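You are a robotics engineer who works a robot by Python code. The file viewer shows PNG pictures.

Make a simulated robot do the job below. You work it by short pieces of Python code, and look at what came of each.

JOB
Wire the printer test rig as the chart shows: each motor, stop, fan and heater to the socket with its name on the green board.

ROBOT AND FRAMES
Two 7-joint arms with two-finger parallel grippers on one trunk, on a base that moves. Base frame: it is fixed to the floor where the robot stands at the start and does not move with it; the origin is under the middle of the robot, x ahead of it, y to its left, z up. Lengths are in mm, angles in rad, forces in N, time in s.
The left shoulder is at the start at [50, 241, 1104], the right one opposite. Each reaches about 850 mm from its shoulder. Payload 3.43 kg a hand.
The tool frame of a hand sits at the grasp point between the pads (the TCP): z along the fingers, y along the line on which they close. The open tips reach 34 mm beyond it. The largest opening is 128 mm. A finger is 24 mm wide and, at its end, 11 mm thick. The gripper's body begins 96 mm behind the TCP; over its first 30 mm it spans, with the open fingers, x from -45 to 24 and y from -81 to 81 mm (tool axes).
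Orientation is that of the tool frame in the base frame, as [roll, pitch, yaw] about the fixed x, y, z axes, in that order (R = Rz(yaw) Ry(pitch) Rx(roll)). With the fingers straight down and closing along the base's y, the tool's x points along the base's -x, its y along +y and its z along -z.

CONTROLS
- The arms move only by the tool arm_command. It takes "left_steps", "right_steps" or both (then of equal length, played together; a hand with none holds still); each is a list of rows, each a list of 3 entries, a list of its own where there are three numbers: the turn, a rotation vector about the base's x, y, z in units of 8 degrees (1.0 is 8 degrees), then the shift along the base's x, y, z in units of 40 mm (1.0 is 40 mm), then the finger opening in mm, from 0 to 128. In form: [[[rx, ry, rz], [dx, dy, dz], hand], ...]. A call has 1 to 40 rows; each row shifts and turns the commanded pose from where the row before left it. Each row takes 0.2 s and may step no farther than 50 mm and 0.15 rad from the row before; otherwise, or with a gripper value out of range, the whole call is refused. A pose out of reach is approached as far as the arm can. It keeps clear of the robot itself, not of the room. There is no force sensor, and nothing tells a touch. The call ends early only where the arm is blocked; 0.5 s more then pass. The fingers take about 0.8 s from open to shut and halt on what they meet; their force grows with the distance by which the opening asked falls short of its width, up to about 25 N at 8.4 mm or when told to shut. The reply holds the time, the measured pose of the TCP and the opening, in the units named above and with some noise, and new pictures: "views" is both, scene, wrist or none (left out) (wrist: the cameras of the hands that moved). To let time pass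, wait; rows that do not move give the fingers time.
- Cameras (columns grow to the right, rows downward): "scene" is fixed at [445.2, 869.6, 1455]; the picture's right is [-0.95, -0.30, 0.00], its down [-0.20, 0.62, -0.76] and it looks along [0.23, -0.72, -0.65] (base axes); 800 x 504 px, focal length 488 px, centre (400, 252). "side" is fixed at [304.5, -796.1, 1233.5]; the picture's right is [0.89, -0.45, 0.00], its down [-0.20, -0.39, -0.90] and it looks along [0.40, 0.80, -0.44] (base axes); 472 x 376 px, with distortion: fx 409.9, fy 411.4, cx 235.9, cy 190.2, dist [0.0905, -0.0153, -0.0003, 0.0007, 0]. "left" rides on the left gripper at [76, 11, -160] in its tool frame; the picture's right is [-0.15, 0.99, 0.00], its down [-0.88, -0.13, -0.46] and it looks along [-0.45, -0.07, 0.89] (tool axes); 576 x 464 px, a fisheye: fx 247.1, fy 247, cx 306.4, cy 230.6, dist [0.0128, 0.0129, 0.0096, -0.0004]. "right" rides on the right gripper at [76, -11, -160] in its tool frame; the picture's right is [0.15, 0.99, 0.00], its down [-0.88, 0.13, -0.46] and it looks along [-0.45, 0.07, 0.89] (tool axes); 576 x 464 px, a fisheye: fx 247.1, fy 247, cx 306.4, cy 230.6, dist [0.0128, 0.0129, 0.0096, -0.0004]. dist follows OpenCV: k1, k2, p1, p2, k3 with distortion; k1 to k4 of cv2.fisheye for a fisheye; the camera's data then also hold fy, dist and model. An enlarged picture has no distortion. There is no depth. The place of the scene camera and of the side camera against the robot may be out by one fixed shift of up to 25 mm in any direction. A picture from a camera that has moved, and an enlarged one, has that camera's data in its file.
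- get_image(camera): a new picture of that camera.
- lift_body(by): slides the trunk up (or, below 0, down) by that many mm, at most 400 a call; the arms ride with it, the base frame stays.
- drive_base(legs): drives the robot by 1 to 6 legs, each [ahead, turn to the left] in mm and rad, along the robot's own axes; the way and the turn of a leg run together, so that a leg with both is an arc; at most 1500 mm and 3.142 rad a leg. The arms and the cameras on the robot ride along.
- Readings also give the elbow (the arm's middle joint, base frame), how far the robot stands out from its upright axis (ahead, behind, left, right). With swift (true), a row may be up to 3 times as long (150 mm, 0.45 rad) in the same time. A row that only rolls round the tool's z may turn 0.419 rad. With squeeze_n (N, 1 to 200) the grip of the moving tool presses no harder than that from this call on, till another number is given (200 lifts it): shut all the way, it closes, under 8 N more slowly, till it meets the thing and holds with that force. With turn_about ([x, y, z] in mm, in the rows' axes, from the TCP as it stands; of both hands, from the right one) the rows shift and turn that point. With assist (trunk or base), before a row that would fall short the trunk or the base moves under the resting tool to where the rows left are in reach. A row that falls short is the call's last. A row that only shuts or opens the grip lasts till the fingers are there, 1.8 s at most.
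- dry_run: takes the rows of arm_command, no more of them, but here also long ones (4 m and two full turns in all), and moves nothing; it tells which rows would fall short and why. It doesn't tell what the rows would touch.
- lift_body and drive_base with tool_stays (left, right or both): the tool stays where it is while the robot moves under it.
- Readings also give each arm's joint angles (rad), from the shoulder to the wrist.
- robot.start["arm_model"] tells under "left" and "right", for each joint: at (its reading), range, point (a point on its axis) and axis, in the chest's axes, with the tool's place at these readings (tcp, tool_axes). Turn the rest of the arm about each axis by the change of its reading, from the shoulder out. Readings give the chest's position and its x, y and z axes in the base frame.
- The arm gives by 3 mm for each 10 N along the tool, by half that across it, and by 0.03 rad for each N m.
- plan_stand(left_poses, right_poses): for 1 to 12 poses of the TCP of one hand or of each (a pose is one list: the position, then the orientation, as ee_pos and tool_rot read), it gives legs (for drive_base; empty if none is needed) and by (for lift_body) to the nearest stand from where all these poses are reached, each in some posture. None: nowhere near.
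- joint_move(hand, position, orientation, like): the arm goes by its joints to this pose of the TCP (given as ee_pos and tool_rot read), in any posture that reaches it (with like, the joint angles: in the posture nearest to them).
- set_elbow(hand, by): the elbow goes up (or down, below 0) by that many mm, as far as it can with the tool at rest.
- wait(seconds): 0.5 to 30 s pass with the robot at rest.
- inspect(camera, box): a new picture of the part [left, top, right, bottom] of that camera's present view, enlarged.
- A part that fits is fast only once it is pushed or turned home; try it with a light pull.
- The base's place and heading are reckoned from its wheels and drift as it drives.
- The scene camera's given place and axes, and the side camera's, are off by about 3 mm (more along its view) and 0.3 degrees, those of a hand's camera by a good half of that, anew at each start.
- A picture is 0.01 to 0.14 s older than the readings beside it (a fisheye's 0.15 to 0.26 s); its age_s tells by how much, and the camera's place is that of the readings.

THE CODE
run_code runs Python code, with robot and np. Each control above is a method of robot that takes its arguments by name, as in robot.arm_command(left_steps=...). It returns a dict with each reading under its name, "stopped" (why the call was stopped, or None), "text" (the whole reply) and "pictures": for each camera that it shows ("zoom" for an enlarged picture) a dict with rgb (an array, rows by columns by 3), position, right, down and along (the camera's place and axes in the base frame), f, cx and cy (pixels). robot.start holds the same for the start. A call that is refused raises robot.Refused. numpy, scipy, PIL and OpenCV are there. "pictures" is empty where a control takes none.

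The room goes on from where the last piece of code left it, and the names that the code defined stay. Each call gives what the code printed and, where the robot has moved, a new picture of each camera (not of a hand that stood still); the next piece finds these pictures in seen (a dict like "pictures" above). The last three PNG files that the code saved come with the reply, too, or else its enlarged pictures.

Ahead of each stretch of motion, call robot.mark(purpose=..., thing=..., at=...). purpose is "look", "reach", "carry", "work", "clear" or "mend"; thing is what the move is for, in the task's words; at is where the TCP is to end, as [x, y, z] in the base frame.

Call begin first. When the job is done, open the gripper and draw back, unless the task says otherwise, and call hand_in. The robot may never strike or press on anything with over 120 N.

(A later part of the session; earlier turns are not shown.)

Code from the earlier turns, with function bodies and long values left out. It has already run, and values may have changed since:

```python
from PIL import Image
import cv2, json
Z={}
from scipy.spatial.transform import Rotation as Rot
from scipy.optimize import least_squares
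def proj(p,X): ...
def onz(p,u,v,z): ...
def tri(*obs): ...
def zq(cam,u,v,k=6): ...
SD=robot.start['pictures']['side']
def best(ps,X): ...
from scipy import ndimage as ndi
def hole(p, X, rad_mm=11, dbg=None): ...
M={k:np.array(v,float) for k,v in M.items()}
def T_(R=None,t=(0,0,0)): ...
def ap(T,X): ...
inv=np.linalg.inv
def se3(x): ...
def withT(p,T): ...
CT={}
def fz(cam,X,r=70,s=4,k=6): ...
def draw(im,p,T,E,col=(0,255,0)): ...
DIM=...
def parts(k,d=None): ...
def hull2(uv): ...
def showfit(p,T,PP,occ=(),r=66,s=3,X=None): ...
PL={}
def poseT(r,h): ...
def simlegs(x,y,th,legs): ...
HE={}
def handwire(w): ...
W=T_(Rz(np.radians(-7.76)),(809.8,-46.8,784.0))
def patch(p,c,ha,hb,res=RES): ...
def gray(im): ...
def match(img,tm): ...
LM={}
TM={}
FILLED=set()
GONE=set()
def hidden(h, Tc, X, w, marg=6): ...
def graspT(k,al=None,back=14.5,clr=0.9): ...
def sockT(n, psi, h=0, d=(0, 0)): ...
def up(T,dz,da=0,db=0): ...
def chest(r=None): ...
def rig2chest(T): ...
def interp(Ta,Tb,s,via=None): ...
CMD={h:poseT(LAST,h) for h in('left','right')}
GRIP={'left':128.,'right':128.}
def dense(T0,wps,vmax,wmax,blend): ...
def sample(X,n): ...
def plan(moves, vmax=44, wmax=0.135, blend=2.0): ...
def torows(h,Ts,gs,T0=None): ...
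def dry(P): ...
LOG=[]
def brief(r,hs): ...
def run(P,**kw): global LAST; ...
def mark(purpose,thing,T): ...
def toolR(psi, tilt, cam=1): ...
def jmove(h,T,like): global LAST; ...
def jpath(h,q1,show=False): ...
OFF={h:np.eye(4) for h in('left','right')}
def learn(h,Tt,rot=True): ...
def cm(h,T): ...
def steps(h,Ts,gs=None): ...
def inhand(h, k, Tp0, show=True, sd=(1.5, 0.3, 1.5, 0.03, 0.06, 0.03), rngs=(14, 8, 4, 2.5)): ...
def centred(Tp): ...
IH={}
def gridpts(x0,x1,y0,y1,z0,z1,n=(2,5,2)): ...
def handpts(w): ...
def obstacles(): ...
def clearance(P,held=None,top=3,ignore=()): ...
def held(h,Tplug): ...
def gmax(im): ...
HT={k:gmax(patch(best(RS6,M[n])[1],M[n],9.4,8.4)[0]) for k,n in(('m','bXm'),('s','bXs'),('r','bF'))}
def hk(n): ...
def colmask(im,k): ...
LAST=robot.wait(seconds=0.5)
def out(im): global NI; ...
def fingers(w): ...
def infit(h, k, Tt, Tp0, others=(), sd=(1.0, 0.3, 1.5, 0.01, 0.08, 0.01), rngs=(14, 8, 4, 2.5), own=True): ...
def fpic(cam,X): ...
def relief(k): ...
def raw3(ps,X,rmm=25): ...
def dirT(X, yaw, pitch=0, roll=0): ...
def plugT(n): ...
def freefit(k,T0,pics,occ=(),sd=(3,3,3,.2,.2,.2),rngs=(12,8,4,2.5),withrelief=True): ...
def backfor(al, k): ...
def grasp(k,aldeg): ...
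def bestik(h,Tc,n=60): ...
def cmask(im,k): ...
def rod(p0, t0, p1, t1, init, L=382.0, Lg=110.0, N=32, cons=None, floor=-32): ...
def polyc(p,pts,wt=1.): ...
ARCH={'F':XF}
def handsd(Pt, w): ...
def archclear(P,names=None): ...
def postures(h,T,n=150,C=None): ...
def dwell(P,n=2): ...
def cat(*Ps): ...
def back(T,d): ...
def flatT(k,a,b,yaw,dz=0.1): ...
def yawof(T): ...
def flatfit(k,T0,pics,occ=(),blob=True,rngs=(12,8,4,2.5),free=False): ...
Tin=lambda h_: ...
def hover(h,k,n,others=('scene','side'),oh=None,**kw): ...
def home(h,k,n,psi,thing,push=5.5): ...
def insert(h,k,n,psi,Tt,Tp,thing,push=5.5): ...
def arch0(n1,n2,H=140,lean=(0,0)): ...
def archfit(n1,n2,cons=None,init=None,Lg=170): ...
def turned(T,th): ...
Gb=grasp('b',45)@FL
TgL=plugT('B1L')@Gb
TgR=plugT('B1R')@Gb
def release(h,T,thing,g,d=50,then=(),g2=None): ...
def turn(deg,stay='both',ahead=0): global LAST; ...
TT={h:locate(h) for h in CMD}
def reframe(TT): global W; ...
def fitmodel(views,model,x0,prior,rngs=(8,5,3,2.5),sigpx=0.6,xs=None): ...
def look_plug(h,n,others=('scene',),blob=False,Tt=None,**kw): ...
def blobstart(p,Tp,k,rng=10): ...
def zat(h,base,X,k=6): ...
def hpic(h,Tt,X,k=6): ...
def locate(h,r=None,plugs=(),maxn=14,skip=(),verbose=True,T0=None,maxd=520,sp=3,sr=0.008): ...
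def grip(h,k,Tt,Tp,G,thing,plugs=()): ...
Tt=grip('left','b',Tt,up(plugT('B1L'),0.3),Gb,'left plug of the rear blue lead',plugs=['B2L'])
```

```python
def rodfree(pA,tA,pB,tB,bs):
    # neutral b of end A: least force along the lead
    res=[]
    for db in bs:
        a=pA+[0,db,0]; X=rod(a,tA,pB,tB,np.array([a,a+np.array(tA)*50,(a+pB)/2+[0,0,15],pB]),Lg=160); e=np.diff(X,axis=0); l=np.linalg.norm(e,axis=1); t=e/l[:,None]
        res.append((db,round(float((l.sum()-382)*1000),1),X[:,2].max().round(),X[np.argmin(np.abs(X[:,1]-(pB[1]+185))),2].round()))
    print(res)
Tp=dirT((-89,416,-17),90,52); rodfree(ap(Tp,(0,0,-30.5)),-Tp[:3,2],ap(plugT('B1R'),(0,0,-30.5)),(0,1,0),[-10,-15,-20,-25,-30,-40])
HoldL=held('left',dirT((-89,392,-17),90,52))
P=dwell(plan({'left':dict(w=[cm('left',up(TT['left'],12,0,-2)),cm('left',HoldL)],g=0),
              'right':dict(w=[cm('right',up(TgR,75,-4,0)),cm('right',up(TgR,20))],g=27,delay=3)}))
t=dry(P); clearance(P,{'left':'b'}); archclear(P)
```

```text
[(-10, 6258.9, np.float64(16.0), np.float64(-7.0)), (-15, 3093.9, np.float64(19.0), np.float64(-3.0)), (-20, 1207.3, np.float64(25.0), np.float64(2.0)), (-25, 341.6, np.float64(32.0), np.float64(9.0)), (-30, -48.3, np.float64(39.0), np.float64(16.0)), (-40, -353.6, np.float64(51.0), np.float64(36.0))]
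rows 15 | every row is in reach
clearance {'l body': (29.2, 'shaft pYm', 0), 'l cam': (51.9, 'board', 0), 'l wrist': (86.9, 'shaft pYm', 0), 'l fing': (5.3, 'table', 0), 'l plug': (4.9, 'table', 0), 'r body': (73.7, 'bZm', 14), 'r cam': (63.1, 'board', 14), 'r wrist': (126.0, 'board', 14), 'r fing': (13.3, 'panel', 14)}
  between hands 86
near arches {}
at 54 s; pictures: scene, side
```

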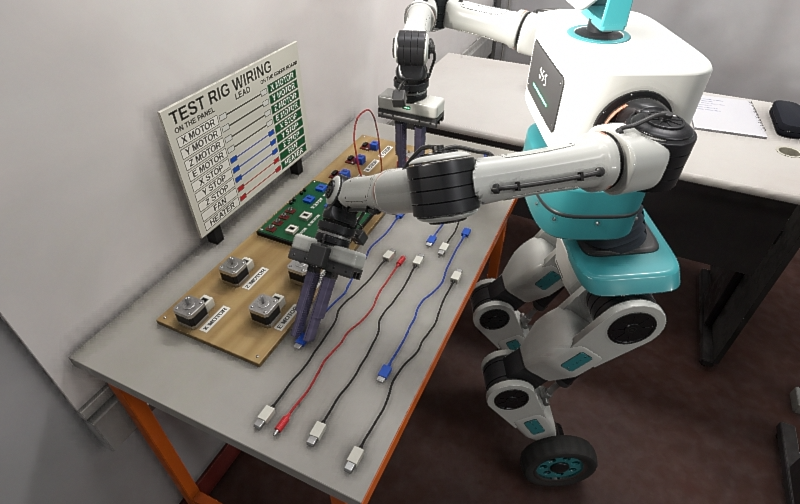

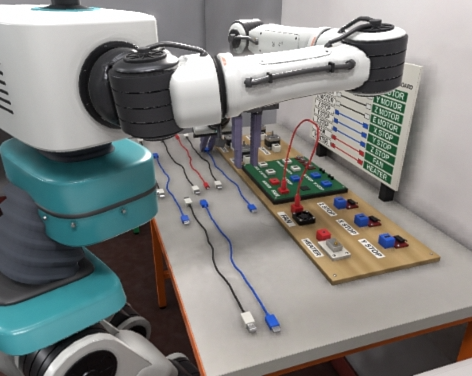

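```python
HoldL=held('left',dirT((-89,390,-17),90,52))
P=dwell(plan({'left':dict(w=[cm('left',up(TT['left'],12,0,-2)),cm('left',HoldL)],g=0),
              'right':dict(w=[cm('right',up(TgR,75,-4,0)),cm('right',up(TgR,20))],g=27,delay=3)}))
mark('reach','right plug of the rear blue lead',TgR); run(P)
Tt,Tp=look_plug('right','B1R',others=('side',),blob=True)
```

```text
left t 57.4 rig [-89.6 389.7  29. ] err [ 0.3 -0.6 -0.1] 0.08deg w 14.9 q [ 1.57  0.63 -1.79  1.08 -1.32  1.38 -1.61] elbow [-384.  399.  319.] chest z 1107.4
right t 57.4 rig [-90.9   7.5  18.8] err [-2.   0.4 -1. ] 0.36deg w 26.7 q [ 1.58 -0.2  -2.13  1.02 -1.23  1.88  0.01] elbow [-102.  -99.  316.] chest z 1107.4
right located by bZm(8) bH(0) LbZm(1) LbH(0) bZs(1) LbZs(0) LbF(0) bYs(0) LbXs(1) pZs(0) LbYs(0) Ls-175(0) 
  sd [0.07 0.08 0.11]  tool-vs-reading [ 1.94  0.16 -0.24] [-0.22  0.    0.01]
plug at [-88.93 -29.01 -29.69] yaw -89.2 pitch -0.6 roll 0.0
moved by [ 0.19 -2.11  0.11]
at 57 s; pictures: scene, right, left, side, o025.png
```

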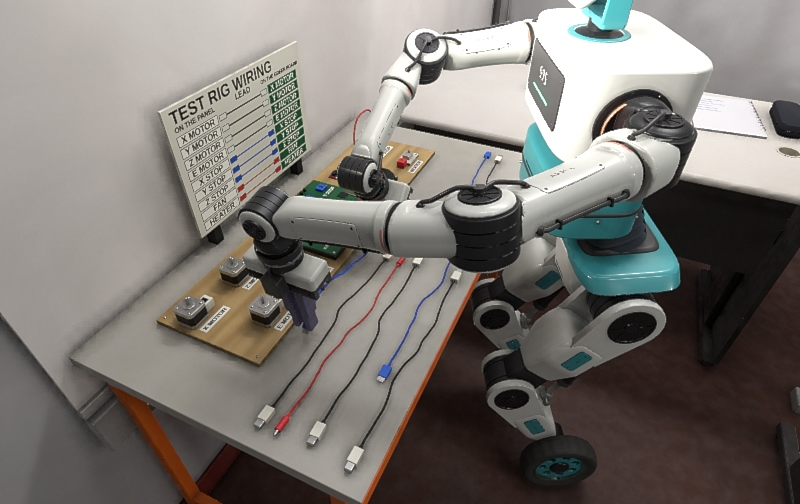

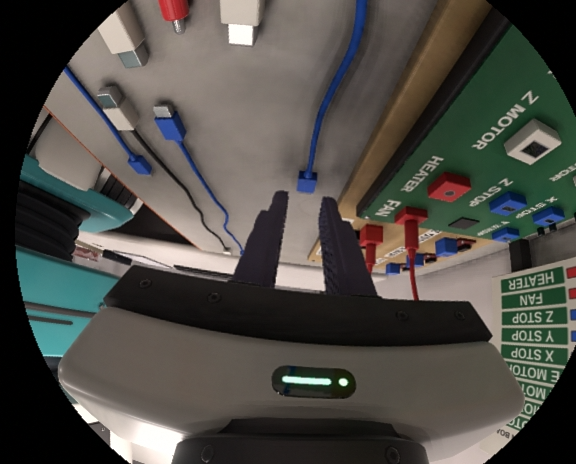

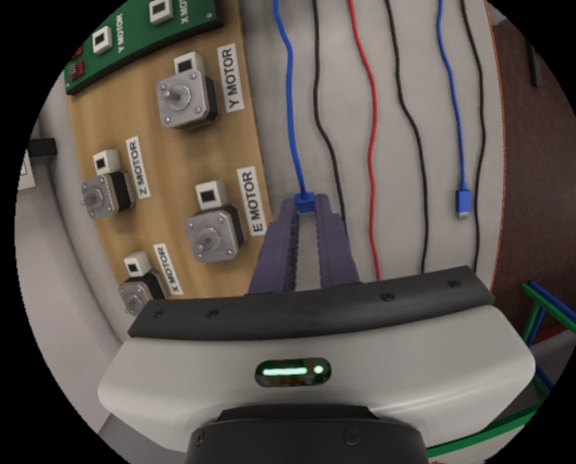

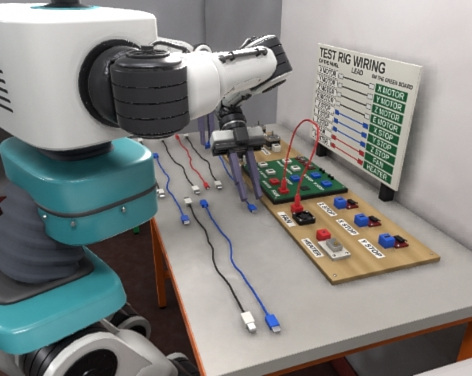

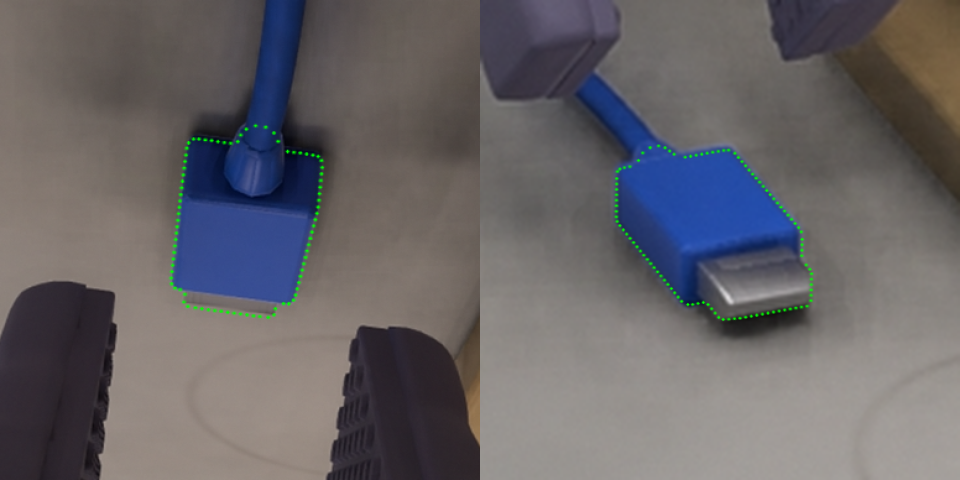

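```python
Tp=flatT('b',Tp[0,3],Tp[1,3],yawof(Tp),0.25); dry(plan({'right':dict(w=[Tp@Gb],g=27)}))
TT['right']=grip('right','b',Tt,Tp,Gb,'right plug of the rear blue lead'); GONE.add('B1R')
```

```text
rows 3 | every row is in reach
right offset [ 0.1  -0.3   1.29] [ 0.04 -0.31  0.03]
right t 58.9 rig [-91.    5.4   1.4] err [-1.6  0.8  0.7] 0.17deg w 14.8 q [ 1.55 -0.21 -2.15  1.02 -1.25  1.85  0.02] elbow [-106.  -96.  304.] chest z 1107.4
right located by bH(0) LbH(0) bZs(2) LbZs(1) LbF(0) bYs(1) LbXs(1) LbYs(0) Ls-175(1) 
  sd [0.11 0.14 0.11]  tool-vs-reading [ 1.12 -1.08 -0.76] [ 0.08 -0.04 -0.03]
tool - wanted [-0.5  -0.76  1.26]
in hand: change [0.12 0.14 0.13] [-0.01  0.61 -0.22] sd [0.23 0.07 0.46 0.34 0.41 0.45]
vs nominal [-0.96  0.15 -0.61]
at 59 s; pictures: scene, right, side, o026.png
```

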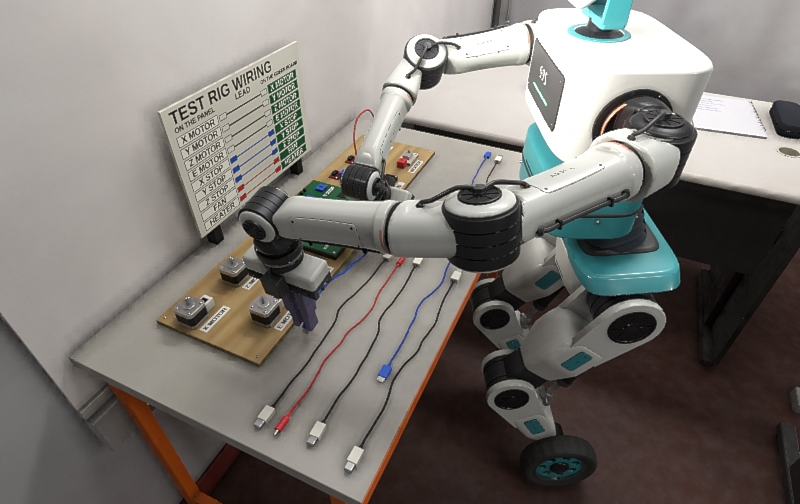

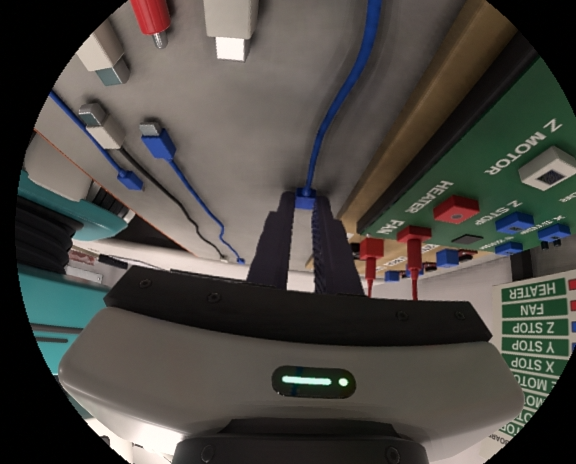

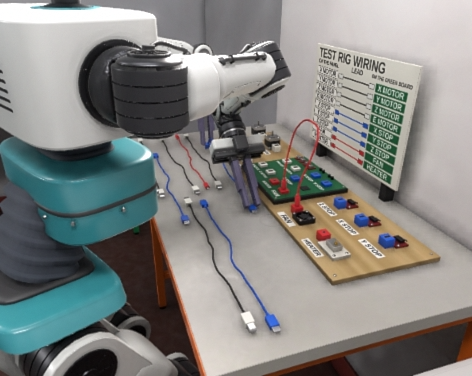

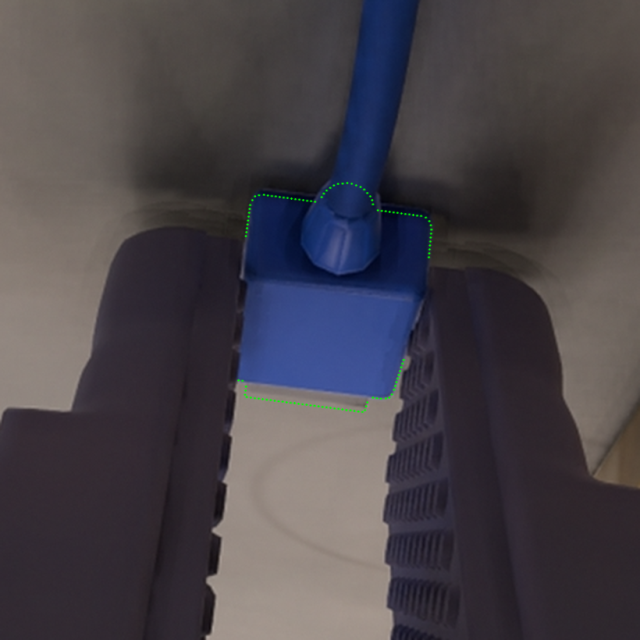

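```python
def vT(a,b,z,psi): 
    M['_']=np.array([a,b,z],float); T=sockT('_',psi); del M['_']; return T
def leadspan(P):
    if len(P)<2: return
    d=[np.linalg.norm(ap(inv(W)@A@IH['left'],(0,0,-30.5))-ap(inv(W)@B@IH['right'],(0,0,-30.5))) for A,B in zip(P['left'][0],P['right'][0])]; print('span',np.round(d))
def both(wl,wr,**kw):
    # same timing for both hands: waypoints are passed together
    Ls=[CMD['left']]+[W@cm('left',T) for T in wl]; Rs=[CMD['right']]+[W@cm('right',T) for T in wr]; vmax=kw.get('vmax',42); wmax=0.13; XL=[];XR=[]
    for i in range(len(wl)):
        c=max(max(np.linalg.norm(S[i+1][:3,3]-S[i][:3,3])/vmax,Rot.from_matrix(S[i+1][:3,:3]@S[i][:3,:3].T).magnitude()/wmax) for S in(Ls,Rs)); n=max(2,int(round(c*20)))
        for s in np.arange(n)/n: XL.append(interp(Ls[i],Ls[i+1],s)); XR.append(interp(Rs[i],Rs[i+1],s))
    P={}
    for h,X,S in(('left',XL,Ls),('right',XR,Rs)):
        X=X+[S[-1]]; Q=np.array([Rot.from_matrix(T[:3,:3]).as_quat() for T in X])
        for i in range(1,len(Q)):
            if Q[i]@Q[i-1]<0: Q[i]*=-1
        Y=np.c_[[T[:3,3] for T in X],Q,np.zeros(len(X))]; m=40; Y=np.vstack([np.tile(Y[0],(m,1)),Y,np.tile(Y[-1],(m,1))]); Y=ndi.uniform_filter1d(Y,m,axis=0,mode='nearest'); Y=Y[m//2:len(Y)-m//2+1]
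        n=int(np.ceil((len(Y)-1)/20)); P[h]=(sample(Y,n)[0],[GRIP[h]]*n)
    return P
P=both([held('left',dirT((-92,378,0),90,55)),held('left',vT(-118,305,95,90))],[up(TT['right'],18,-3,0),held('right',vT(-128,5,95,-90))])
t=dry(P); clearance(P,{'left':'b','right':'b'}); archclear(P); leadspan(P); assert 'every row' in t
mark('carry','rear blue lead, to the Z STOP sockets',held('left',sockT('bZs',90))); run(P)
```

```text
rows 15 | every row is in reach
clearance {'l body': (94.3, 'shaft pEm', 0), 'l cam': (161.1, 'shaft pEm', 0), 'l wrist': (170.5, 'shaft pEm', 0), 'l fing': (28.0, 'panel', 0), 'l plug': (15.3, 'table', 0), 'r body': (63.7, 'bH', 0), 'r cam': (53.9, 'board', 0), 'r wrist': (115.4, 'board', 0), 'r fing': (8.4, 'table', 0), 'r plug': (6.5, 'table', 0)}
  between hands 110
near arches {}
span [366. 358. 350. 344. 338. 332. 326. 321. 316. 311. 307. 304. 301. 299. 299.]
left t 62.4 rig [-120.   332.7  130.4] err [-0.9  0.4 -0.1] 0.11deg w 14.9 q [ 1.5   0.7  -1.53  0.91 -0.83  1.72 -1.77] elbow [-405.  413.  305.] chest z 1106.4
right t 62.4 rig [-127.9  -26.4  129.5] err [-0.1 -0.7  0.1] 0.23deg w 14.7 q [ 1.76  1.18 -1.9   2.49 -1.88  0.65  0.31] elbow [ -97. -490.  343.] chest z 1106.4
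at 62 s; pictures: scene, right, left, side
```

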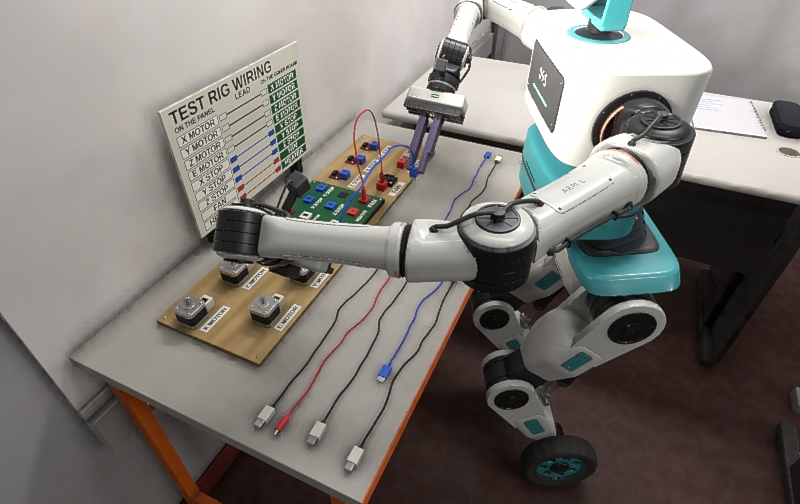

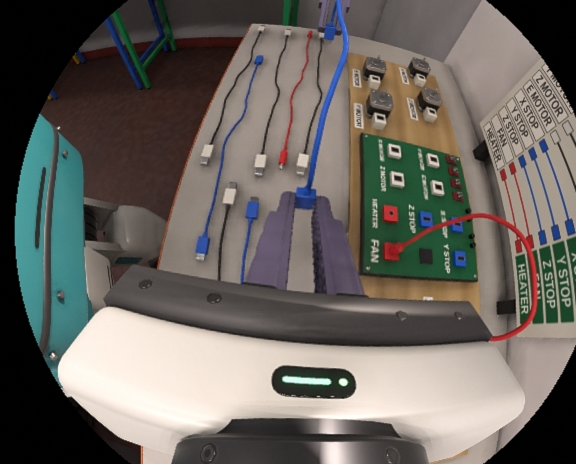

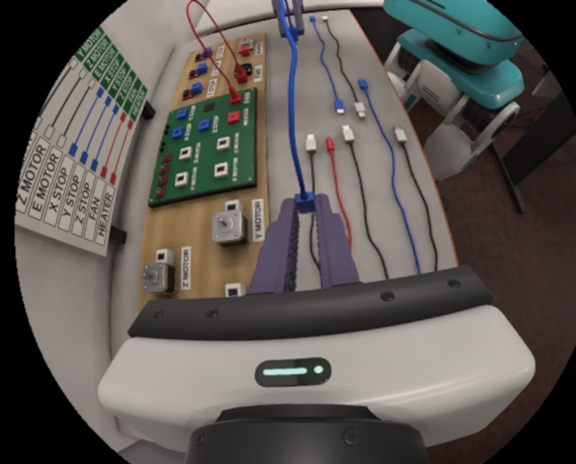

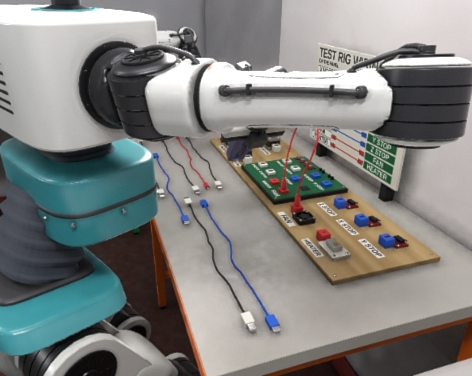

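```python
def turn(deg,stay=None,ahead=0):
    global LAST
    r=robot.drive_base(legs=[[ahead,float(np.radians(deg))]],**({'tool_stays':stay} if stay else {})); LAST=r; LOG.append(r)
    for h in CMD: CMD[h]=poseT(r,h)
    brief(r,CMD); print('heading in rig %.1f'%np.degrees(r['robot x, y, heading'][2]-np.arctan2(W[1,0],W[0,0])),ap(inv(W),r['chest position'])); return r
mark('carry','rear blue lead, to the Z STOP sockets',held('left',sockT('bZs',90)))
r=turn(-22)
TT={h:locate(h) for h in CMD}
```

```text
left t 64.1 rig [ 17.9 161.  131. ] err [0. 0. 0.] 0.00deg w 14.9 q [ 1.5   0.7  -1.53  0.92 -0.83  1.72 -1.77] elbow [-215.  343.  305.] chest z 1106.4
right t 64.1 rig [-127.5 -168.3  130.3] err [0. 0. 0.] 0.00deg w 14.8 q [ 1.76  1.18 -1.9   2.49 -1.88  0.65  0.31] elbow [-274. -610.  339.] chest z 1106.4
heading in rig 3.5 [-488.51 -101.11  322.4 ]
left located by bZs(0) bXs(0) bYs(0) pZs(1) LbXs(0) LbF(0) LbYs(0) pXs(1) Ls-90(0) pYs(0) 
  sd [0.31 0.13 0.45]  tool-vs-reading [ 1.22 -2.64 -0.  ] [ 0.08 -0.01  0.05]
right located by pH(1) pYs(0) pXs(0) pZs(0) bH(0) bZs(0) bYs(0) Ls-260(1) bXs(0) Ls-175(1) LbF(1) Ls-90(1) 
  sd [0.16 0.19 0.27]  tool-vs-reading [-0.1  -0.99 -1.46] [ 0.08 -0.04 -0.1 ]
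at 64 s; pictures: scene, right, left, side, 492_zoom.png, 493_zoom.png, 494_zoom.png
```

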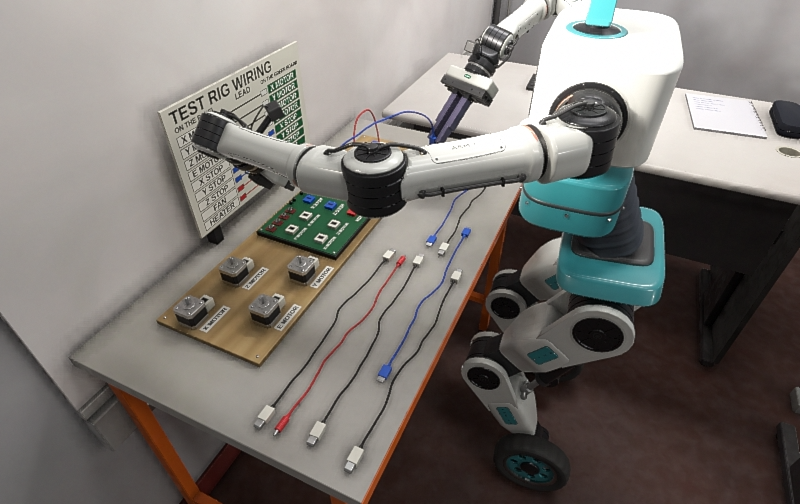

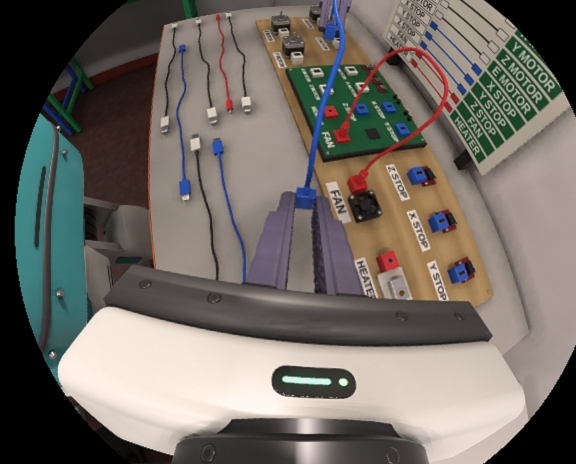

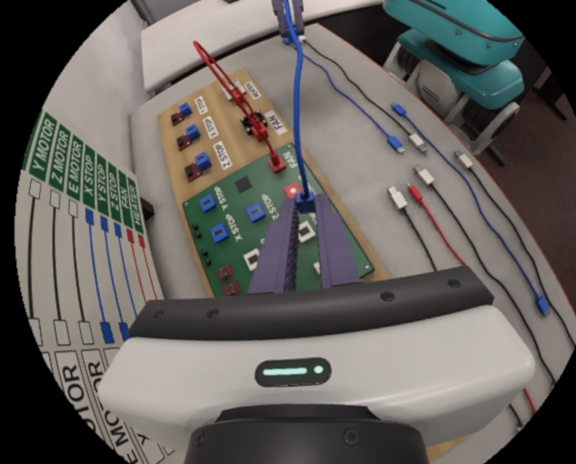

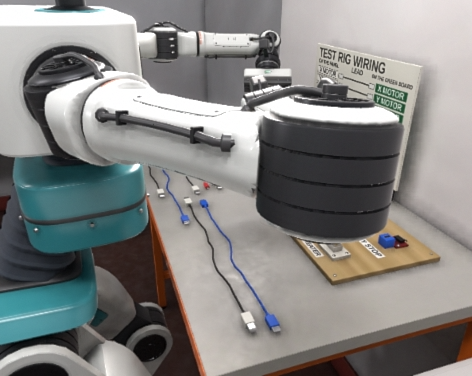

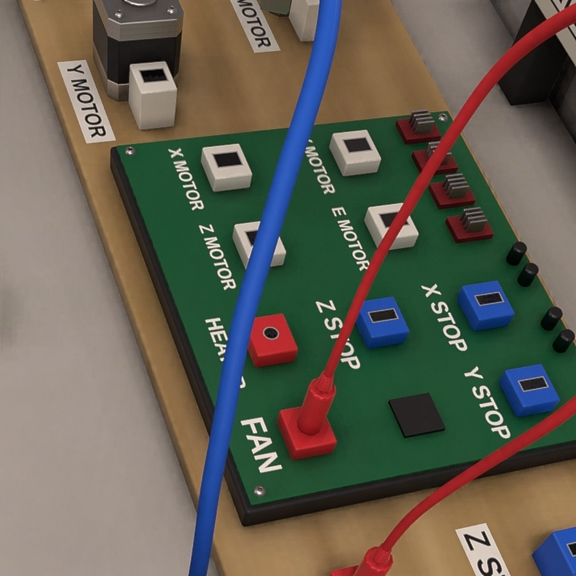

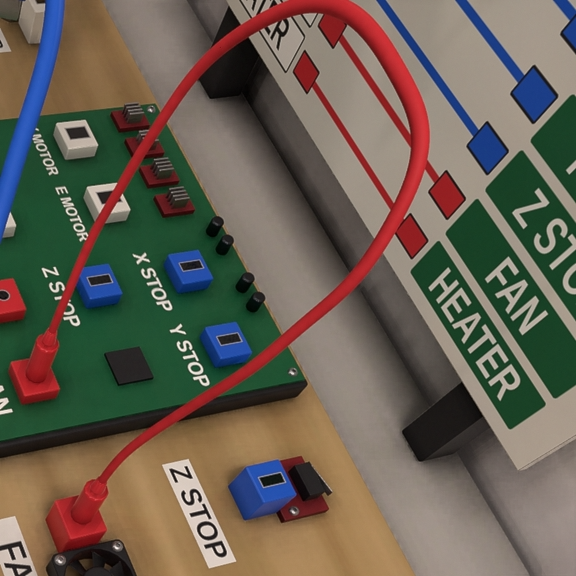

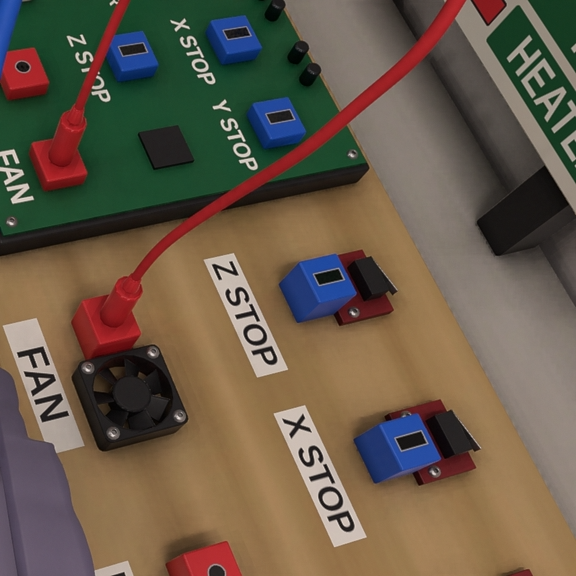

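```python
reframe(TT)
for h in OFF: OFF[h]=T_(None,OFF[h][:3,3]*0.5)
pc=withT(Z['chart'],CT['scene']); print('chart foot',onz(pc,349,492,-34),onz(pc,534,334,-34)); sdp=withT(SD,CT['side'])
print('chart corners',tri((pc,211,187),(sdp,318,43)),tri((pc,528,27),(sdp,420,68)),tri((pc,563,275),(sdp,396,190)))
def leadsim(P,every=3,names=None):
    X=None; o=[]
    for i in list(range(0,len(P['left'][0]),every))+[len(P['left'][0])-1]:
        A=inv(W)@P['left'][0][i]@IH['left']; B=inv(W)@P['right'][0][i]@IH['right']; a=ap(A,(0,0,-30.5)); b=ap(B,(0,0,-30.5)); t=np.linspace(0,np.pi,15)[:,None]
        X=rod(a,-A[:3,2],b,-B[:3,2],a+(b-a)*(1-np.cos(t))/2+np.sin(t)*[0,0,110],Lg=170,N=20); Xd=np.array([np.interp(np.linspace(0,20,80),np.arange(21),X[:,j]) for j in range(3)]).T
        o.append((i,round(X[:,2].max()),{n:round(np.linalg.norm(Xd[:,None]-Y[None],axis=2).min()) for n,Y in ARCH.items()}))
    print(o)
wl=[held('left',vT(35,105,105,85)),held('left',vT(60,80,85,90)),held('left',sockT('bZs',90,45)),held('left',sockT('bZs',90,15))]
wr=[held('right',vT(-10,-160,105,-97)),held('right',vT(90,-150,88,-90)),held('right',sockT('pZs',-90,45,(0,-10))),held('right',sockT('pZs',-90,15))]
P=dwell(both(wl,wr)); t=dry(P); clearance(P,{'left':'b','right':'b'}); archclear(P); leadspan(P); leadsim(P,2)
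```

```text
frame change [-0.57  1.9 ] 0.08805556062627685
left offset [-0.41  0.71  0.  ] [-0.08  0.01 -0.14]
right offset [ 0.41 -0.71  1.46] [-0.08  0.04  0.01]
chart foot [234.64 255.15 -34.  ] [234.04 -63.11 -34.  ]
chart corners (array([229.16, 295.9 , 296.66]), [1.05, 1.05]) (array([ 228.2 , -122.73,  293.72]), [1.43, 1.43]) (array([ 227.48, -123.67,   16.31]), [2.05, 2.05])
rows 12 | every row is in reach
clearance {'l body': (89.5, 'chart', 0), 'l cam': (130.5, 'chart', 7), 'l wrist': (86.7, 'chart', 0), 'l fing': (17.0, 'bZs', 9), 'l plug': (5.5, 'bZs', 9), 'r body': (45.2, 'chart', 11), 'r cam': (85.1, 'chart', 9), 'r wrist': (72.5, 'chart', 11), 'r fing': (16.1, 'pZs', 9), 'r plug': (5.5, 'pZs', 9)}
  between hands 141
near arches {}
span [297. 288. 277. 265. 251. 235. 208. 174. 156. 153. 153. 153.]
[(0, 223, {'F': 87}), (2, 240, {'F': 66}), (4, 248, {'F': 44}), (6, 239, {'F': 68}), (8, 203, {'F': 61}), (10, 195, {'F': 59}), (11, 195, {'F': 59})]
at 64 s; pictures: scene, side
```

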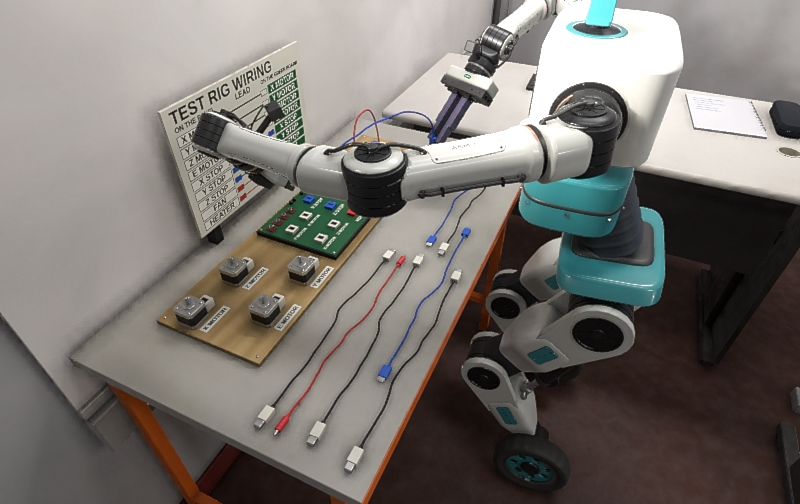

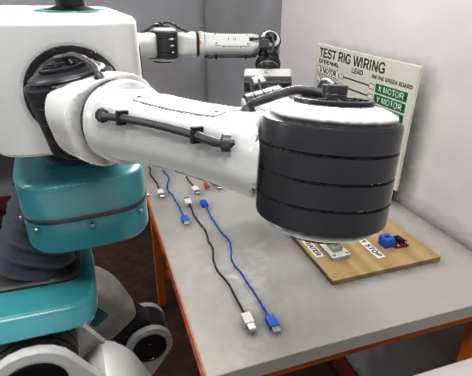

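```python
mark('carry','rear blue lead, to the Z STOP sockets',held('left',sockT('bZs',90))); run(P)
TT={h:locate(h) for h in CMD}
def hover(h,k,n,Tt,others=(),oh=None,sd=(0.8,0.3,0.8,0.01,0.03,0.01),rngs=(8,5,3,2.5)):
    X=ap(Tt@IH[h],(0,0,-10)); pics=[fpic(c,X) for c in others]
    if oh is not None: pics.insert(0,hpic(oh[0],oh[1],X))
    Tp=infit(h,k,Tt,IH[h],pics,sd=sd,rngs=rngs); T=Tt@Tp
    print('nose - socket',ap(T,(0,0,DIM[k]['nl']))-M[n],'axis',np.degrees(T[:2,2]),'psi %.1f'%np.degrees(np.arctan2(T[1,0],T[0,0]))); out(np.hstack(infit.ims[:3])); return Tp
TpL=hover('left','b','bZs',TT['left'],oh=('right',TT['right']))
TpR=hover('right','b','pZs',TT['right'],oh=('left',TT['left']))
```

```text
left t 66.7 rig [58.8 82.9 48.9] err [-1.2 -1.3 -0.2] 0.41deg w 14.9 q [ 1.33  0.72 -1.52  1.15 -0.88  1.17 -1.43] elbow [-224.  340.  268.] chest z 1107.7
right t 66.7 rig [ 102.8 -121.9   46.3] err [-2.6 -0.8 -0.5] 0.33deg w 14.7 q [ 1.4   0.5  -1.64  1.09 -0.89  0.96 -1.22] elbow [-141. -454.  273.] chest z 1107.7
left located by bH(1) bXs(1) bYs(1) LbH(1) pZs(1) LbYs(0) LbF(1) pH(0) LF(1) 
  sd [0.1  0.06 0.14]  tool-vs-reading [ 0.24  3.84 -0.16] [-0.13 -0.03  0.27]
right located by pZs(0) bZs(1) bH(0) LF(1) LbYs(0) bEm(1) bZm(0) LbF(1) LbXs(0) LbZs(1) bYm(0) bXm(6) 
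  sd [0.09 0.09 0.22]  tool-vs-reading [ 1.26  3.86 -1.12] [0.16 0.05 0.11]
in hand: change [-0.55  0.01 -0.14] [-0.44  0.64 -0.1 ] sd [0.06 0.06 0.08 0.25 0.19 0.4 ]
nose - socket [-0.37  2.41  5.3 ] axis [0.57 0.57] psi 90.8
in hand: change [-0.22 -0.04 -0.3 ] [ 0.31  1.35 -0.03] sd [0.06 0.05 0.08 0.24 0.19 0.4 ]
nose - socket [-0.89  1.91  4.8 ] axis [ 0.28 -1.52] psi -89.9
at 67 s; pictures: scene, right, left, side, o027.png, o028.png
```

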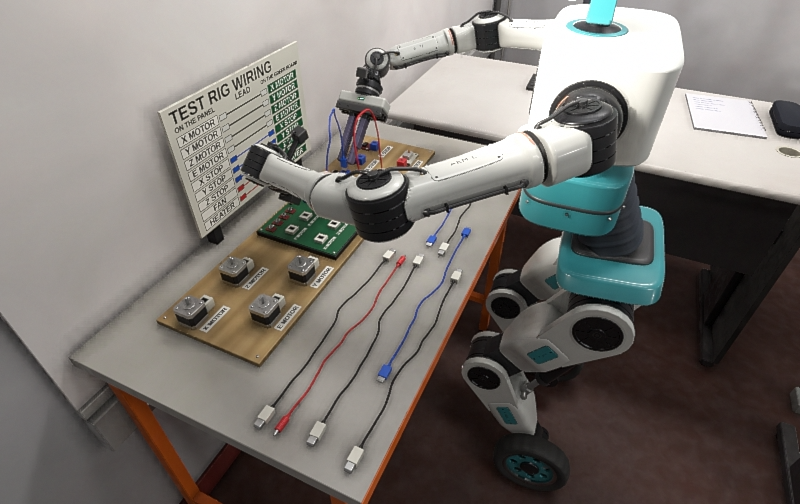

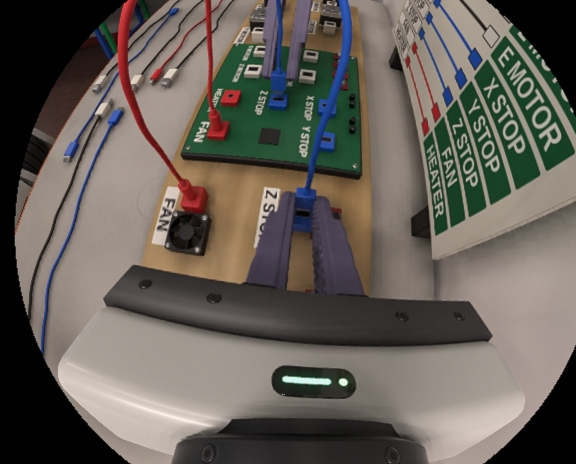

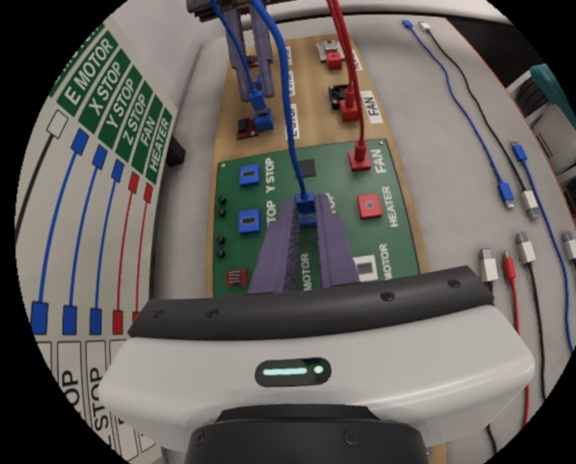

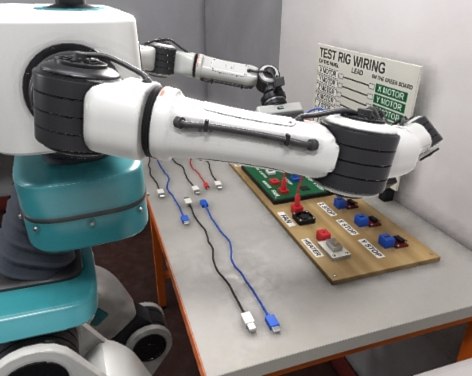

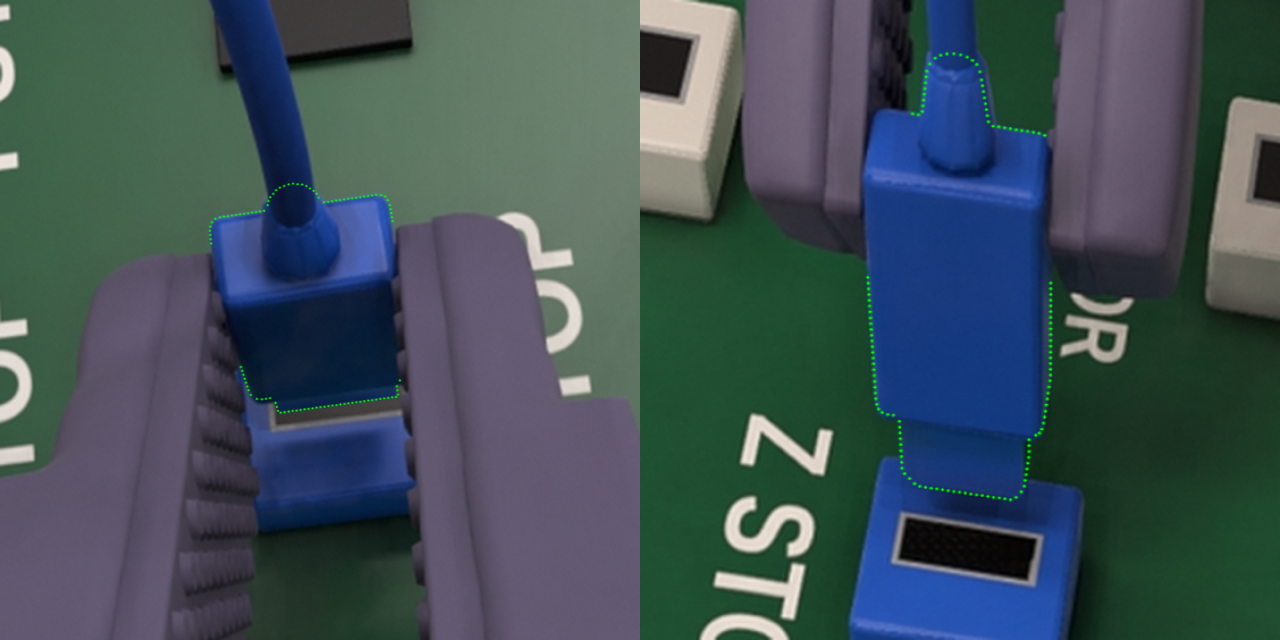

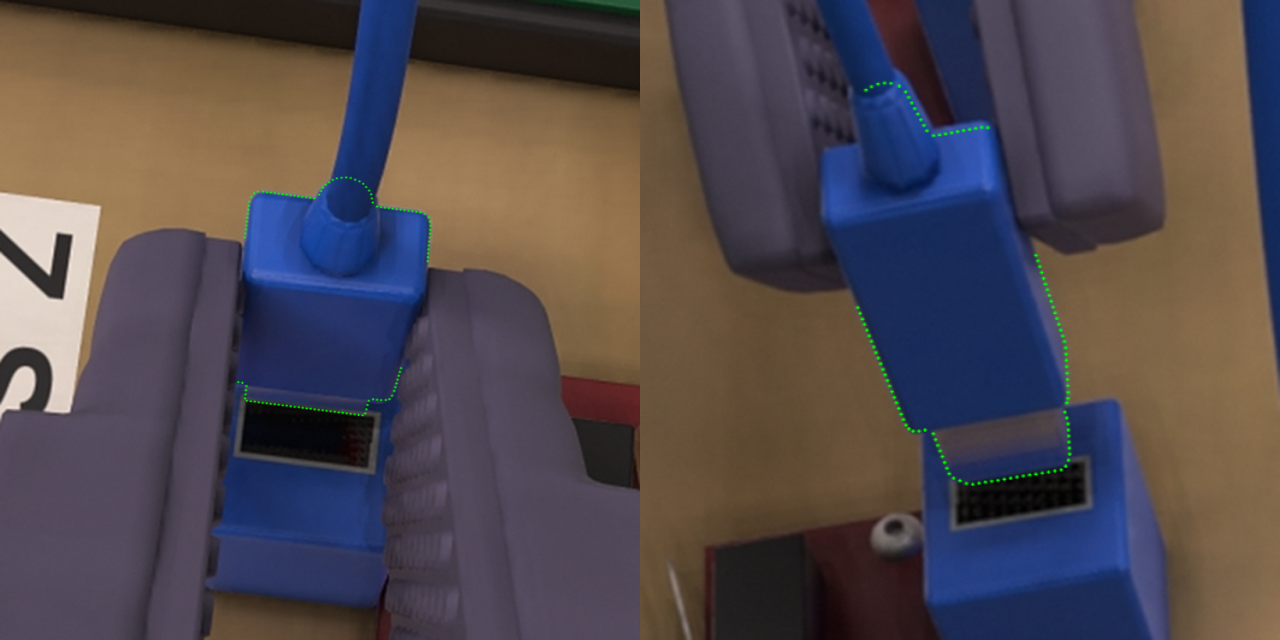

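```python
def seatpics(h,T2,n,oh=None):
    X=M[n]+[0,0,10]; ps=[hpic(h,T2,X)]+([hpic(oh,locate(oh,verbose=False,maxn=8),X)] if oh else [fpic('side',X)])+[fpic('scene',X)]; out(raw3(ps,X))
def home(h,k,n,psi,thing,push=5.5,oh=None):
    Tp=IH[h]; Tin=lambda x:held(h,sockT(n,psi,x))
    mark('work','press home '+thing,Tin(0))
    run(steps(h,[Tin(x) for x in(0,-3,-push,-push,-push)]))
    mark('work','light pull on '+thing,Tin(0))
    run(steps(h,[Tin(x) for x in(-1,1.5,1.5,1.5)]))
    T2=locate(h); d=(T2@Tp)[:3,3]-M[n]; print('under pull: plug - seat',d); insert.T=T2; seatpics(h,T2,n,oh)
    if d[2]<0.8: FILLED.add(n); return True
    return False
def insert(h,k,n,psi,Tt,Tp,thing,push=5.5,oh=None):
    IH[h]=Tp; learn(h,Tt); Tin=lambda x:held(h,sockT(n,psi,x)); nl=DIM[k]['nl']
    mark('work','press home '+thing,Tin(0))
    r=run(steps(h,[Tin(x) for x in(nl+2.5,nl+1,nl-2,nl-5,nl-7,nl-7,nl-7)]))
    T1=locate(h); d=(T1@Tp)[:3,3]-M[n]; print('half in: plug - seat',d,'nose in by %.1f'%(nl-d[2]))
    if nl-d[2]<3.0 or np.hypot(*d[:2])>1.8:
        print('NOT SURE IT IS IN'); seatpics(h,T1,n,oh); return False
    return home(h,k,n,psi,thing,push,oh)
print(insert('left','b','bZs',90,TT['left'],TpL,'the blue plug in the Z STOP socket on the green board',oh='right'))
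```

```text
left offset [ 0.8  -2.38  0.38] [ 0.08  0.13 -0.65]
left t 68.2 rig [60.3 81.7 40. ] err [-0.8 -0.6  3.5] 0.61deg w 14.9 q [ 1.31  0.68 -1.51  1.08 -0.86  1.2  -1.48] elbow [-217.  333.  261.] chest z 1108.1
left located by bH(1) bXs(0) bYs(0) LbH(1) pZs(1) LbYs(0) LbF(1) pH(0) LF(1) 
  sd [0.08 0.06 0.13]  tool-vs-reading [ 0.6   3.45 -0.29] [0.   0.08 0.33]
half in: plug - seat [0.49 0.07 6.33] nose in by 3.2
left t 69.3 rig [61.1 80.9 33.4] err [-0.1 -1.5  4.9] 0.75deg w 14.9 q [ 1.29  0.68 -1.51  1.06 -0.86  1.2  -1.5 ] elbow [-217.  331.  257.] chest z 1108.1
left t 70.2 rig [60.9 80.6 33.7] err [-0.3 -1.8 -1.8] 0.27deg w 14.9 q [ 1.3   0.68 -1.51  1.08 -0.87  1.19 -1.48] elbow [-219.  332.  259.] chest z 1108.3
left located by bH(1) bXs(0) bYs(0) LbH(1) pZs(0) LbYs(0) LbF(1) pH(0) 
  sd [0.08 0.06 0.13]  tool-vs-reading [-0.27  4.24 -0.1 ] [0.05 0.06 0.44]
under pull: plug - seat [ 0.29 -0.03  0.01]
True
at 70 s; pictures: scene, left, side, o029.png
```

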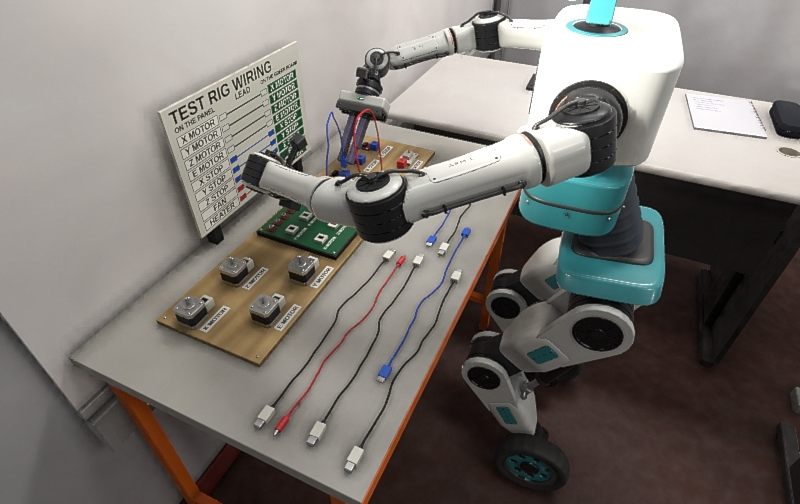

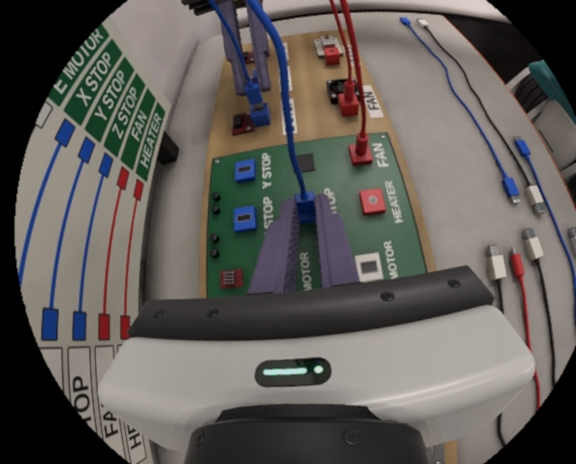

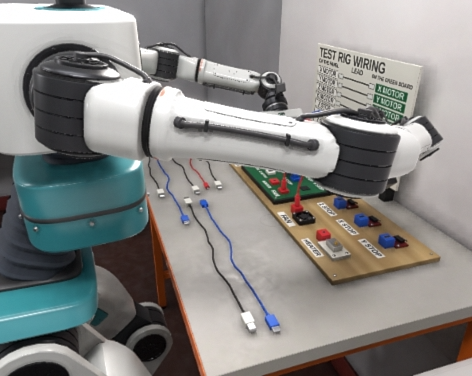

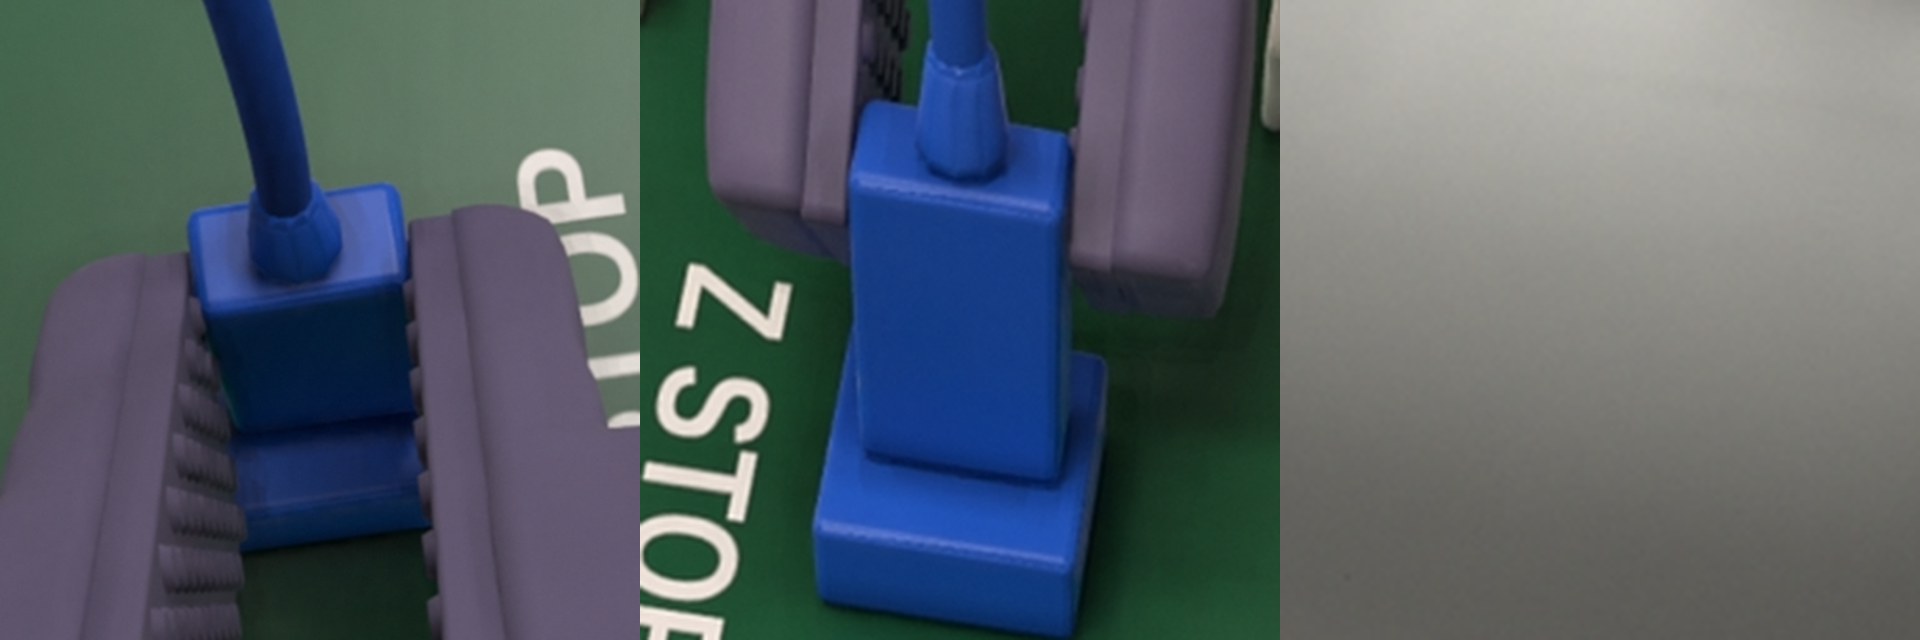

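```python
TT['right']=locate('right'); print('nose - socket',ap(TT['right']@TpR,(0,0,9.5))-M['pZs'])
print(insert('right','b','pZs',-90,TT['right'],TpR,'the blue plug in the Z STOP socket on the panel',push=6,oh='left'))
```

```text
right located by pZs(0) bH(1) LF(1) LbYs(0) bEm(0) bZm(0) LbF(1) LbXs(0) LbZs(1) bYm(0) 
  sd [0.1  0.09 0.27]  tool-vs-reading [ 0.18  2.9  -0.95] [0.14 0.08 0.18]
nose - socket [-0.77  1.7   4.66]
right offset [ 1.07 -2.55  1.79] [ 0.19 -0.06 -0.07]
right t 71.7 rig [ 106.2 -125.2   36.7] err [-0.1 -1.6  2.3] 0.22deg w 14.7 q [ 1.36  0.49 -1.61  1.04 -0.86  0.97 -1.28] elbow [-141. -454.  262.] chest z 1110.1
right located by bH(1) LF(1) LbYs(1) bEm(0) bZm(0) LbF(1) LbXs(0) LbZs(1) bYm(0) 
  sd [0.21 0.13 0.29]  tool-vs-reading [-0.31  3.53  0.01] [-0.02 -0.06  0.13]
half in: plug - seat [ 0.82 -0.39  6.83] nose in by 2.7
NOT SURE IT IS IN
False
at 72 s; pictures: scene, right, side, o030.png
```

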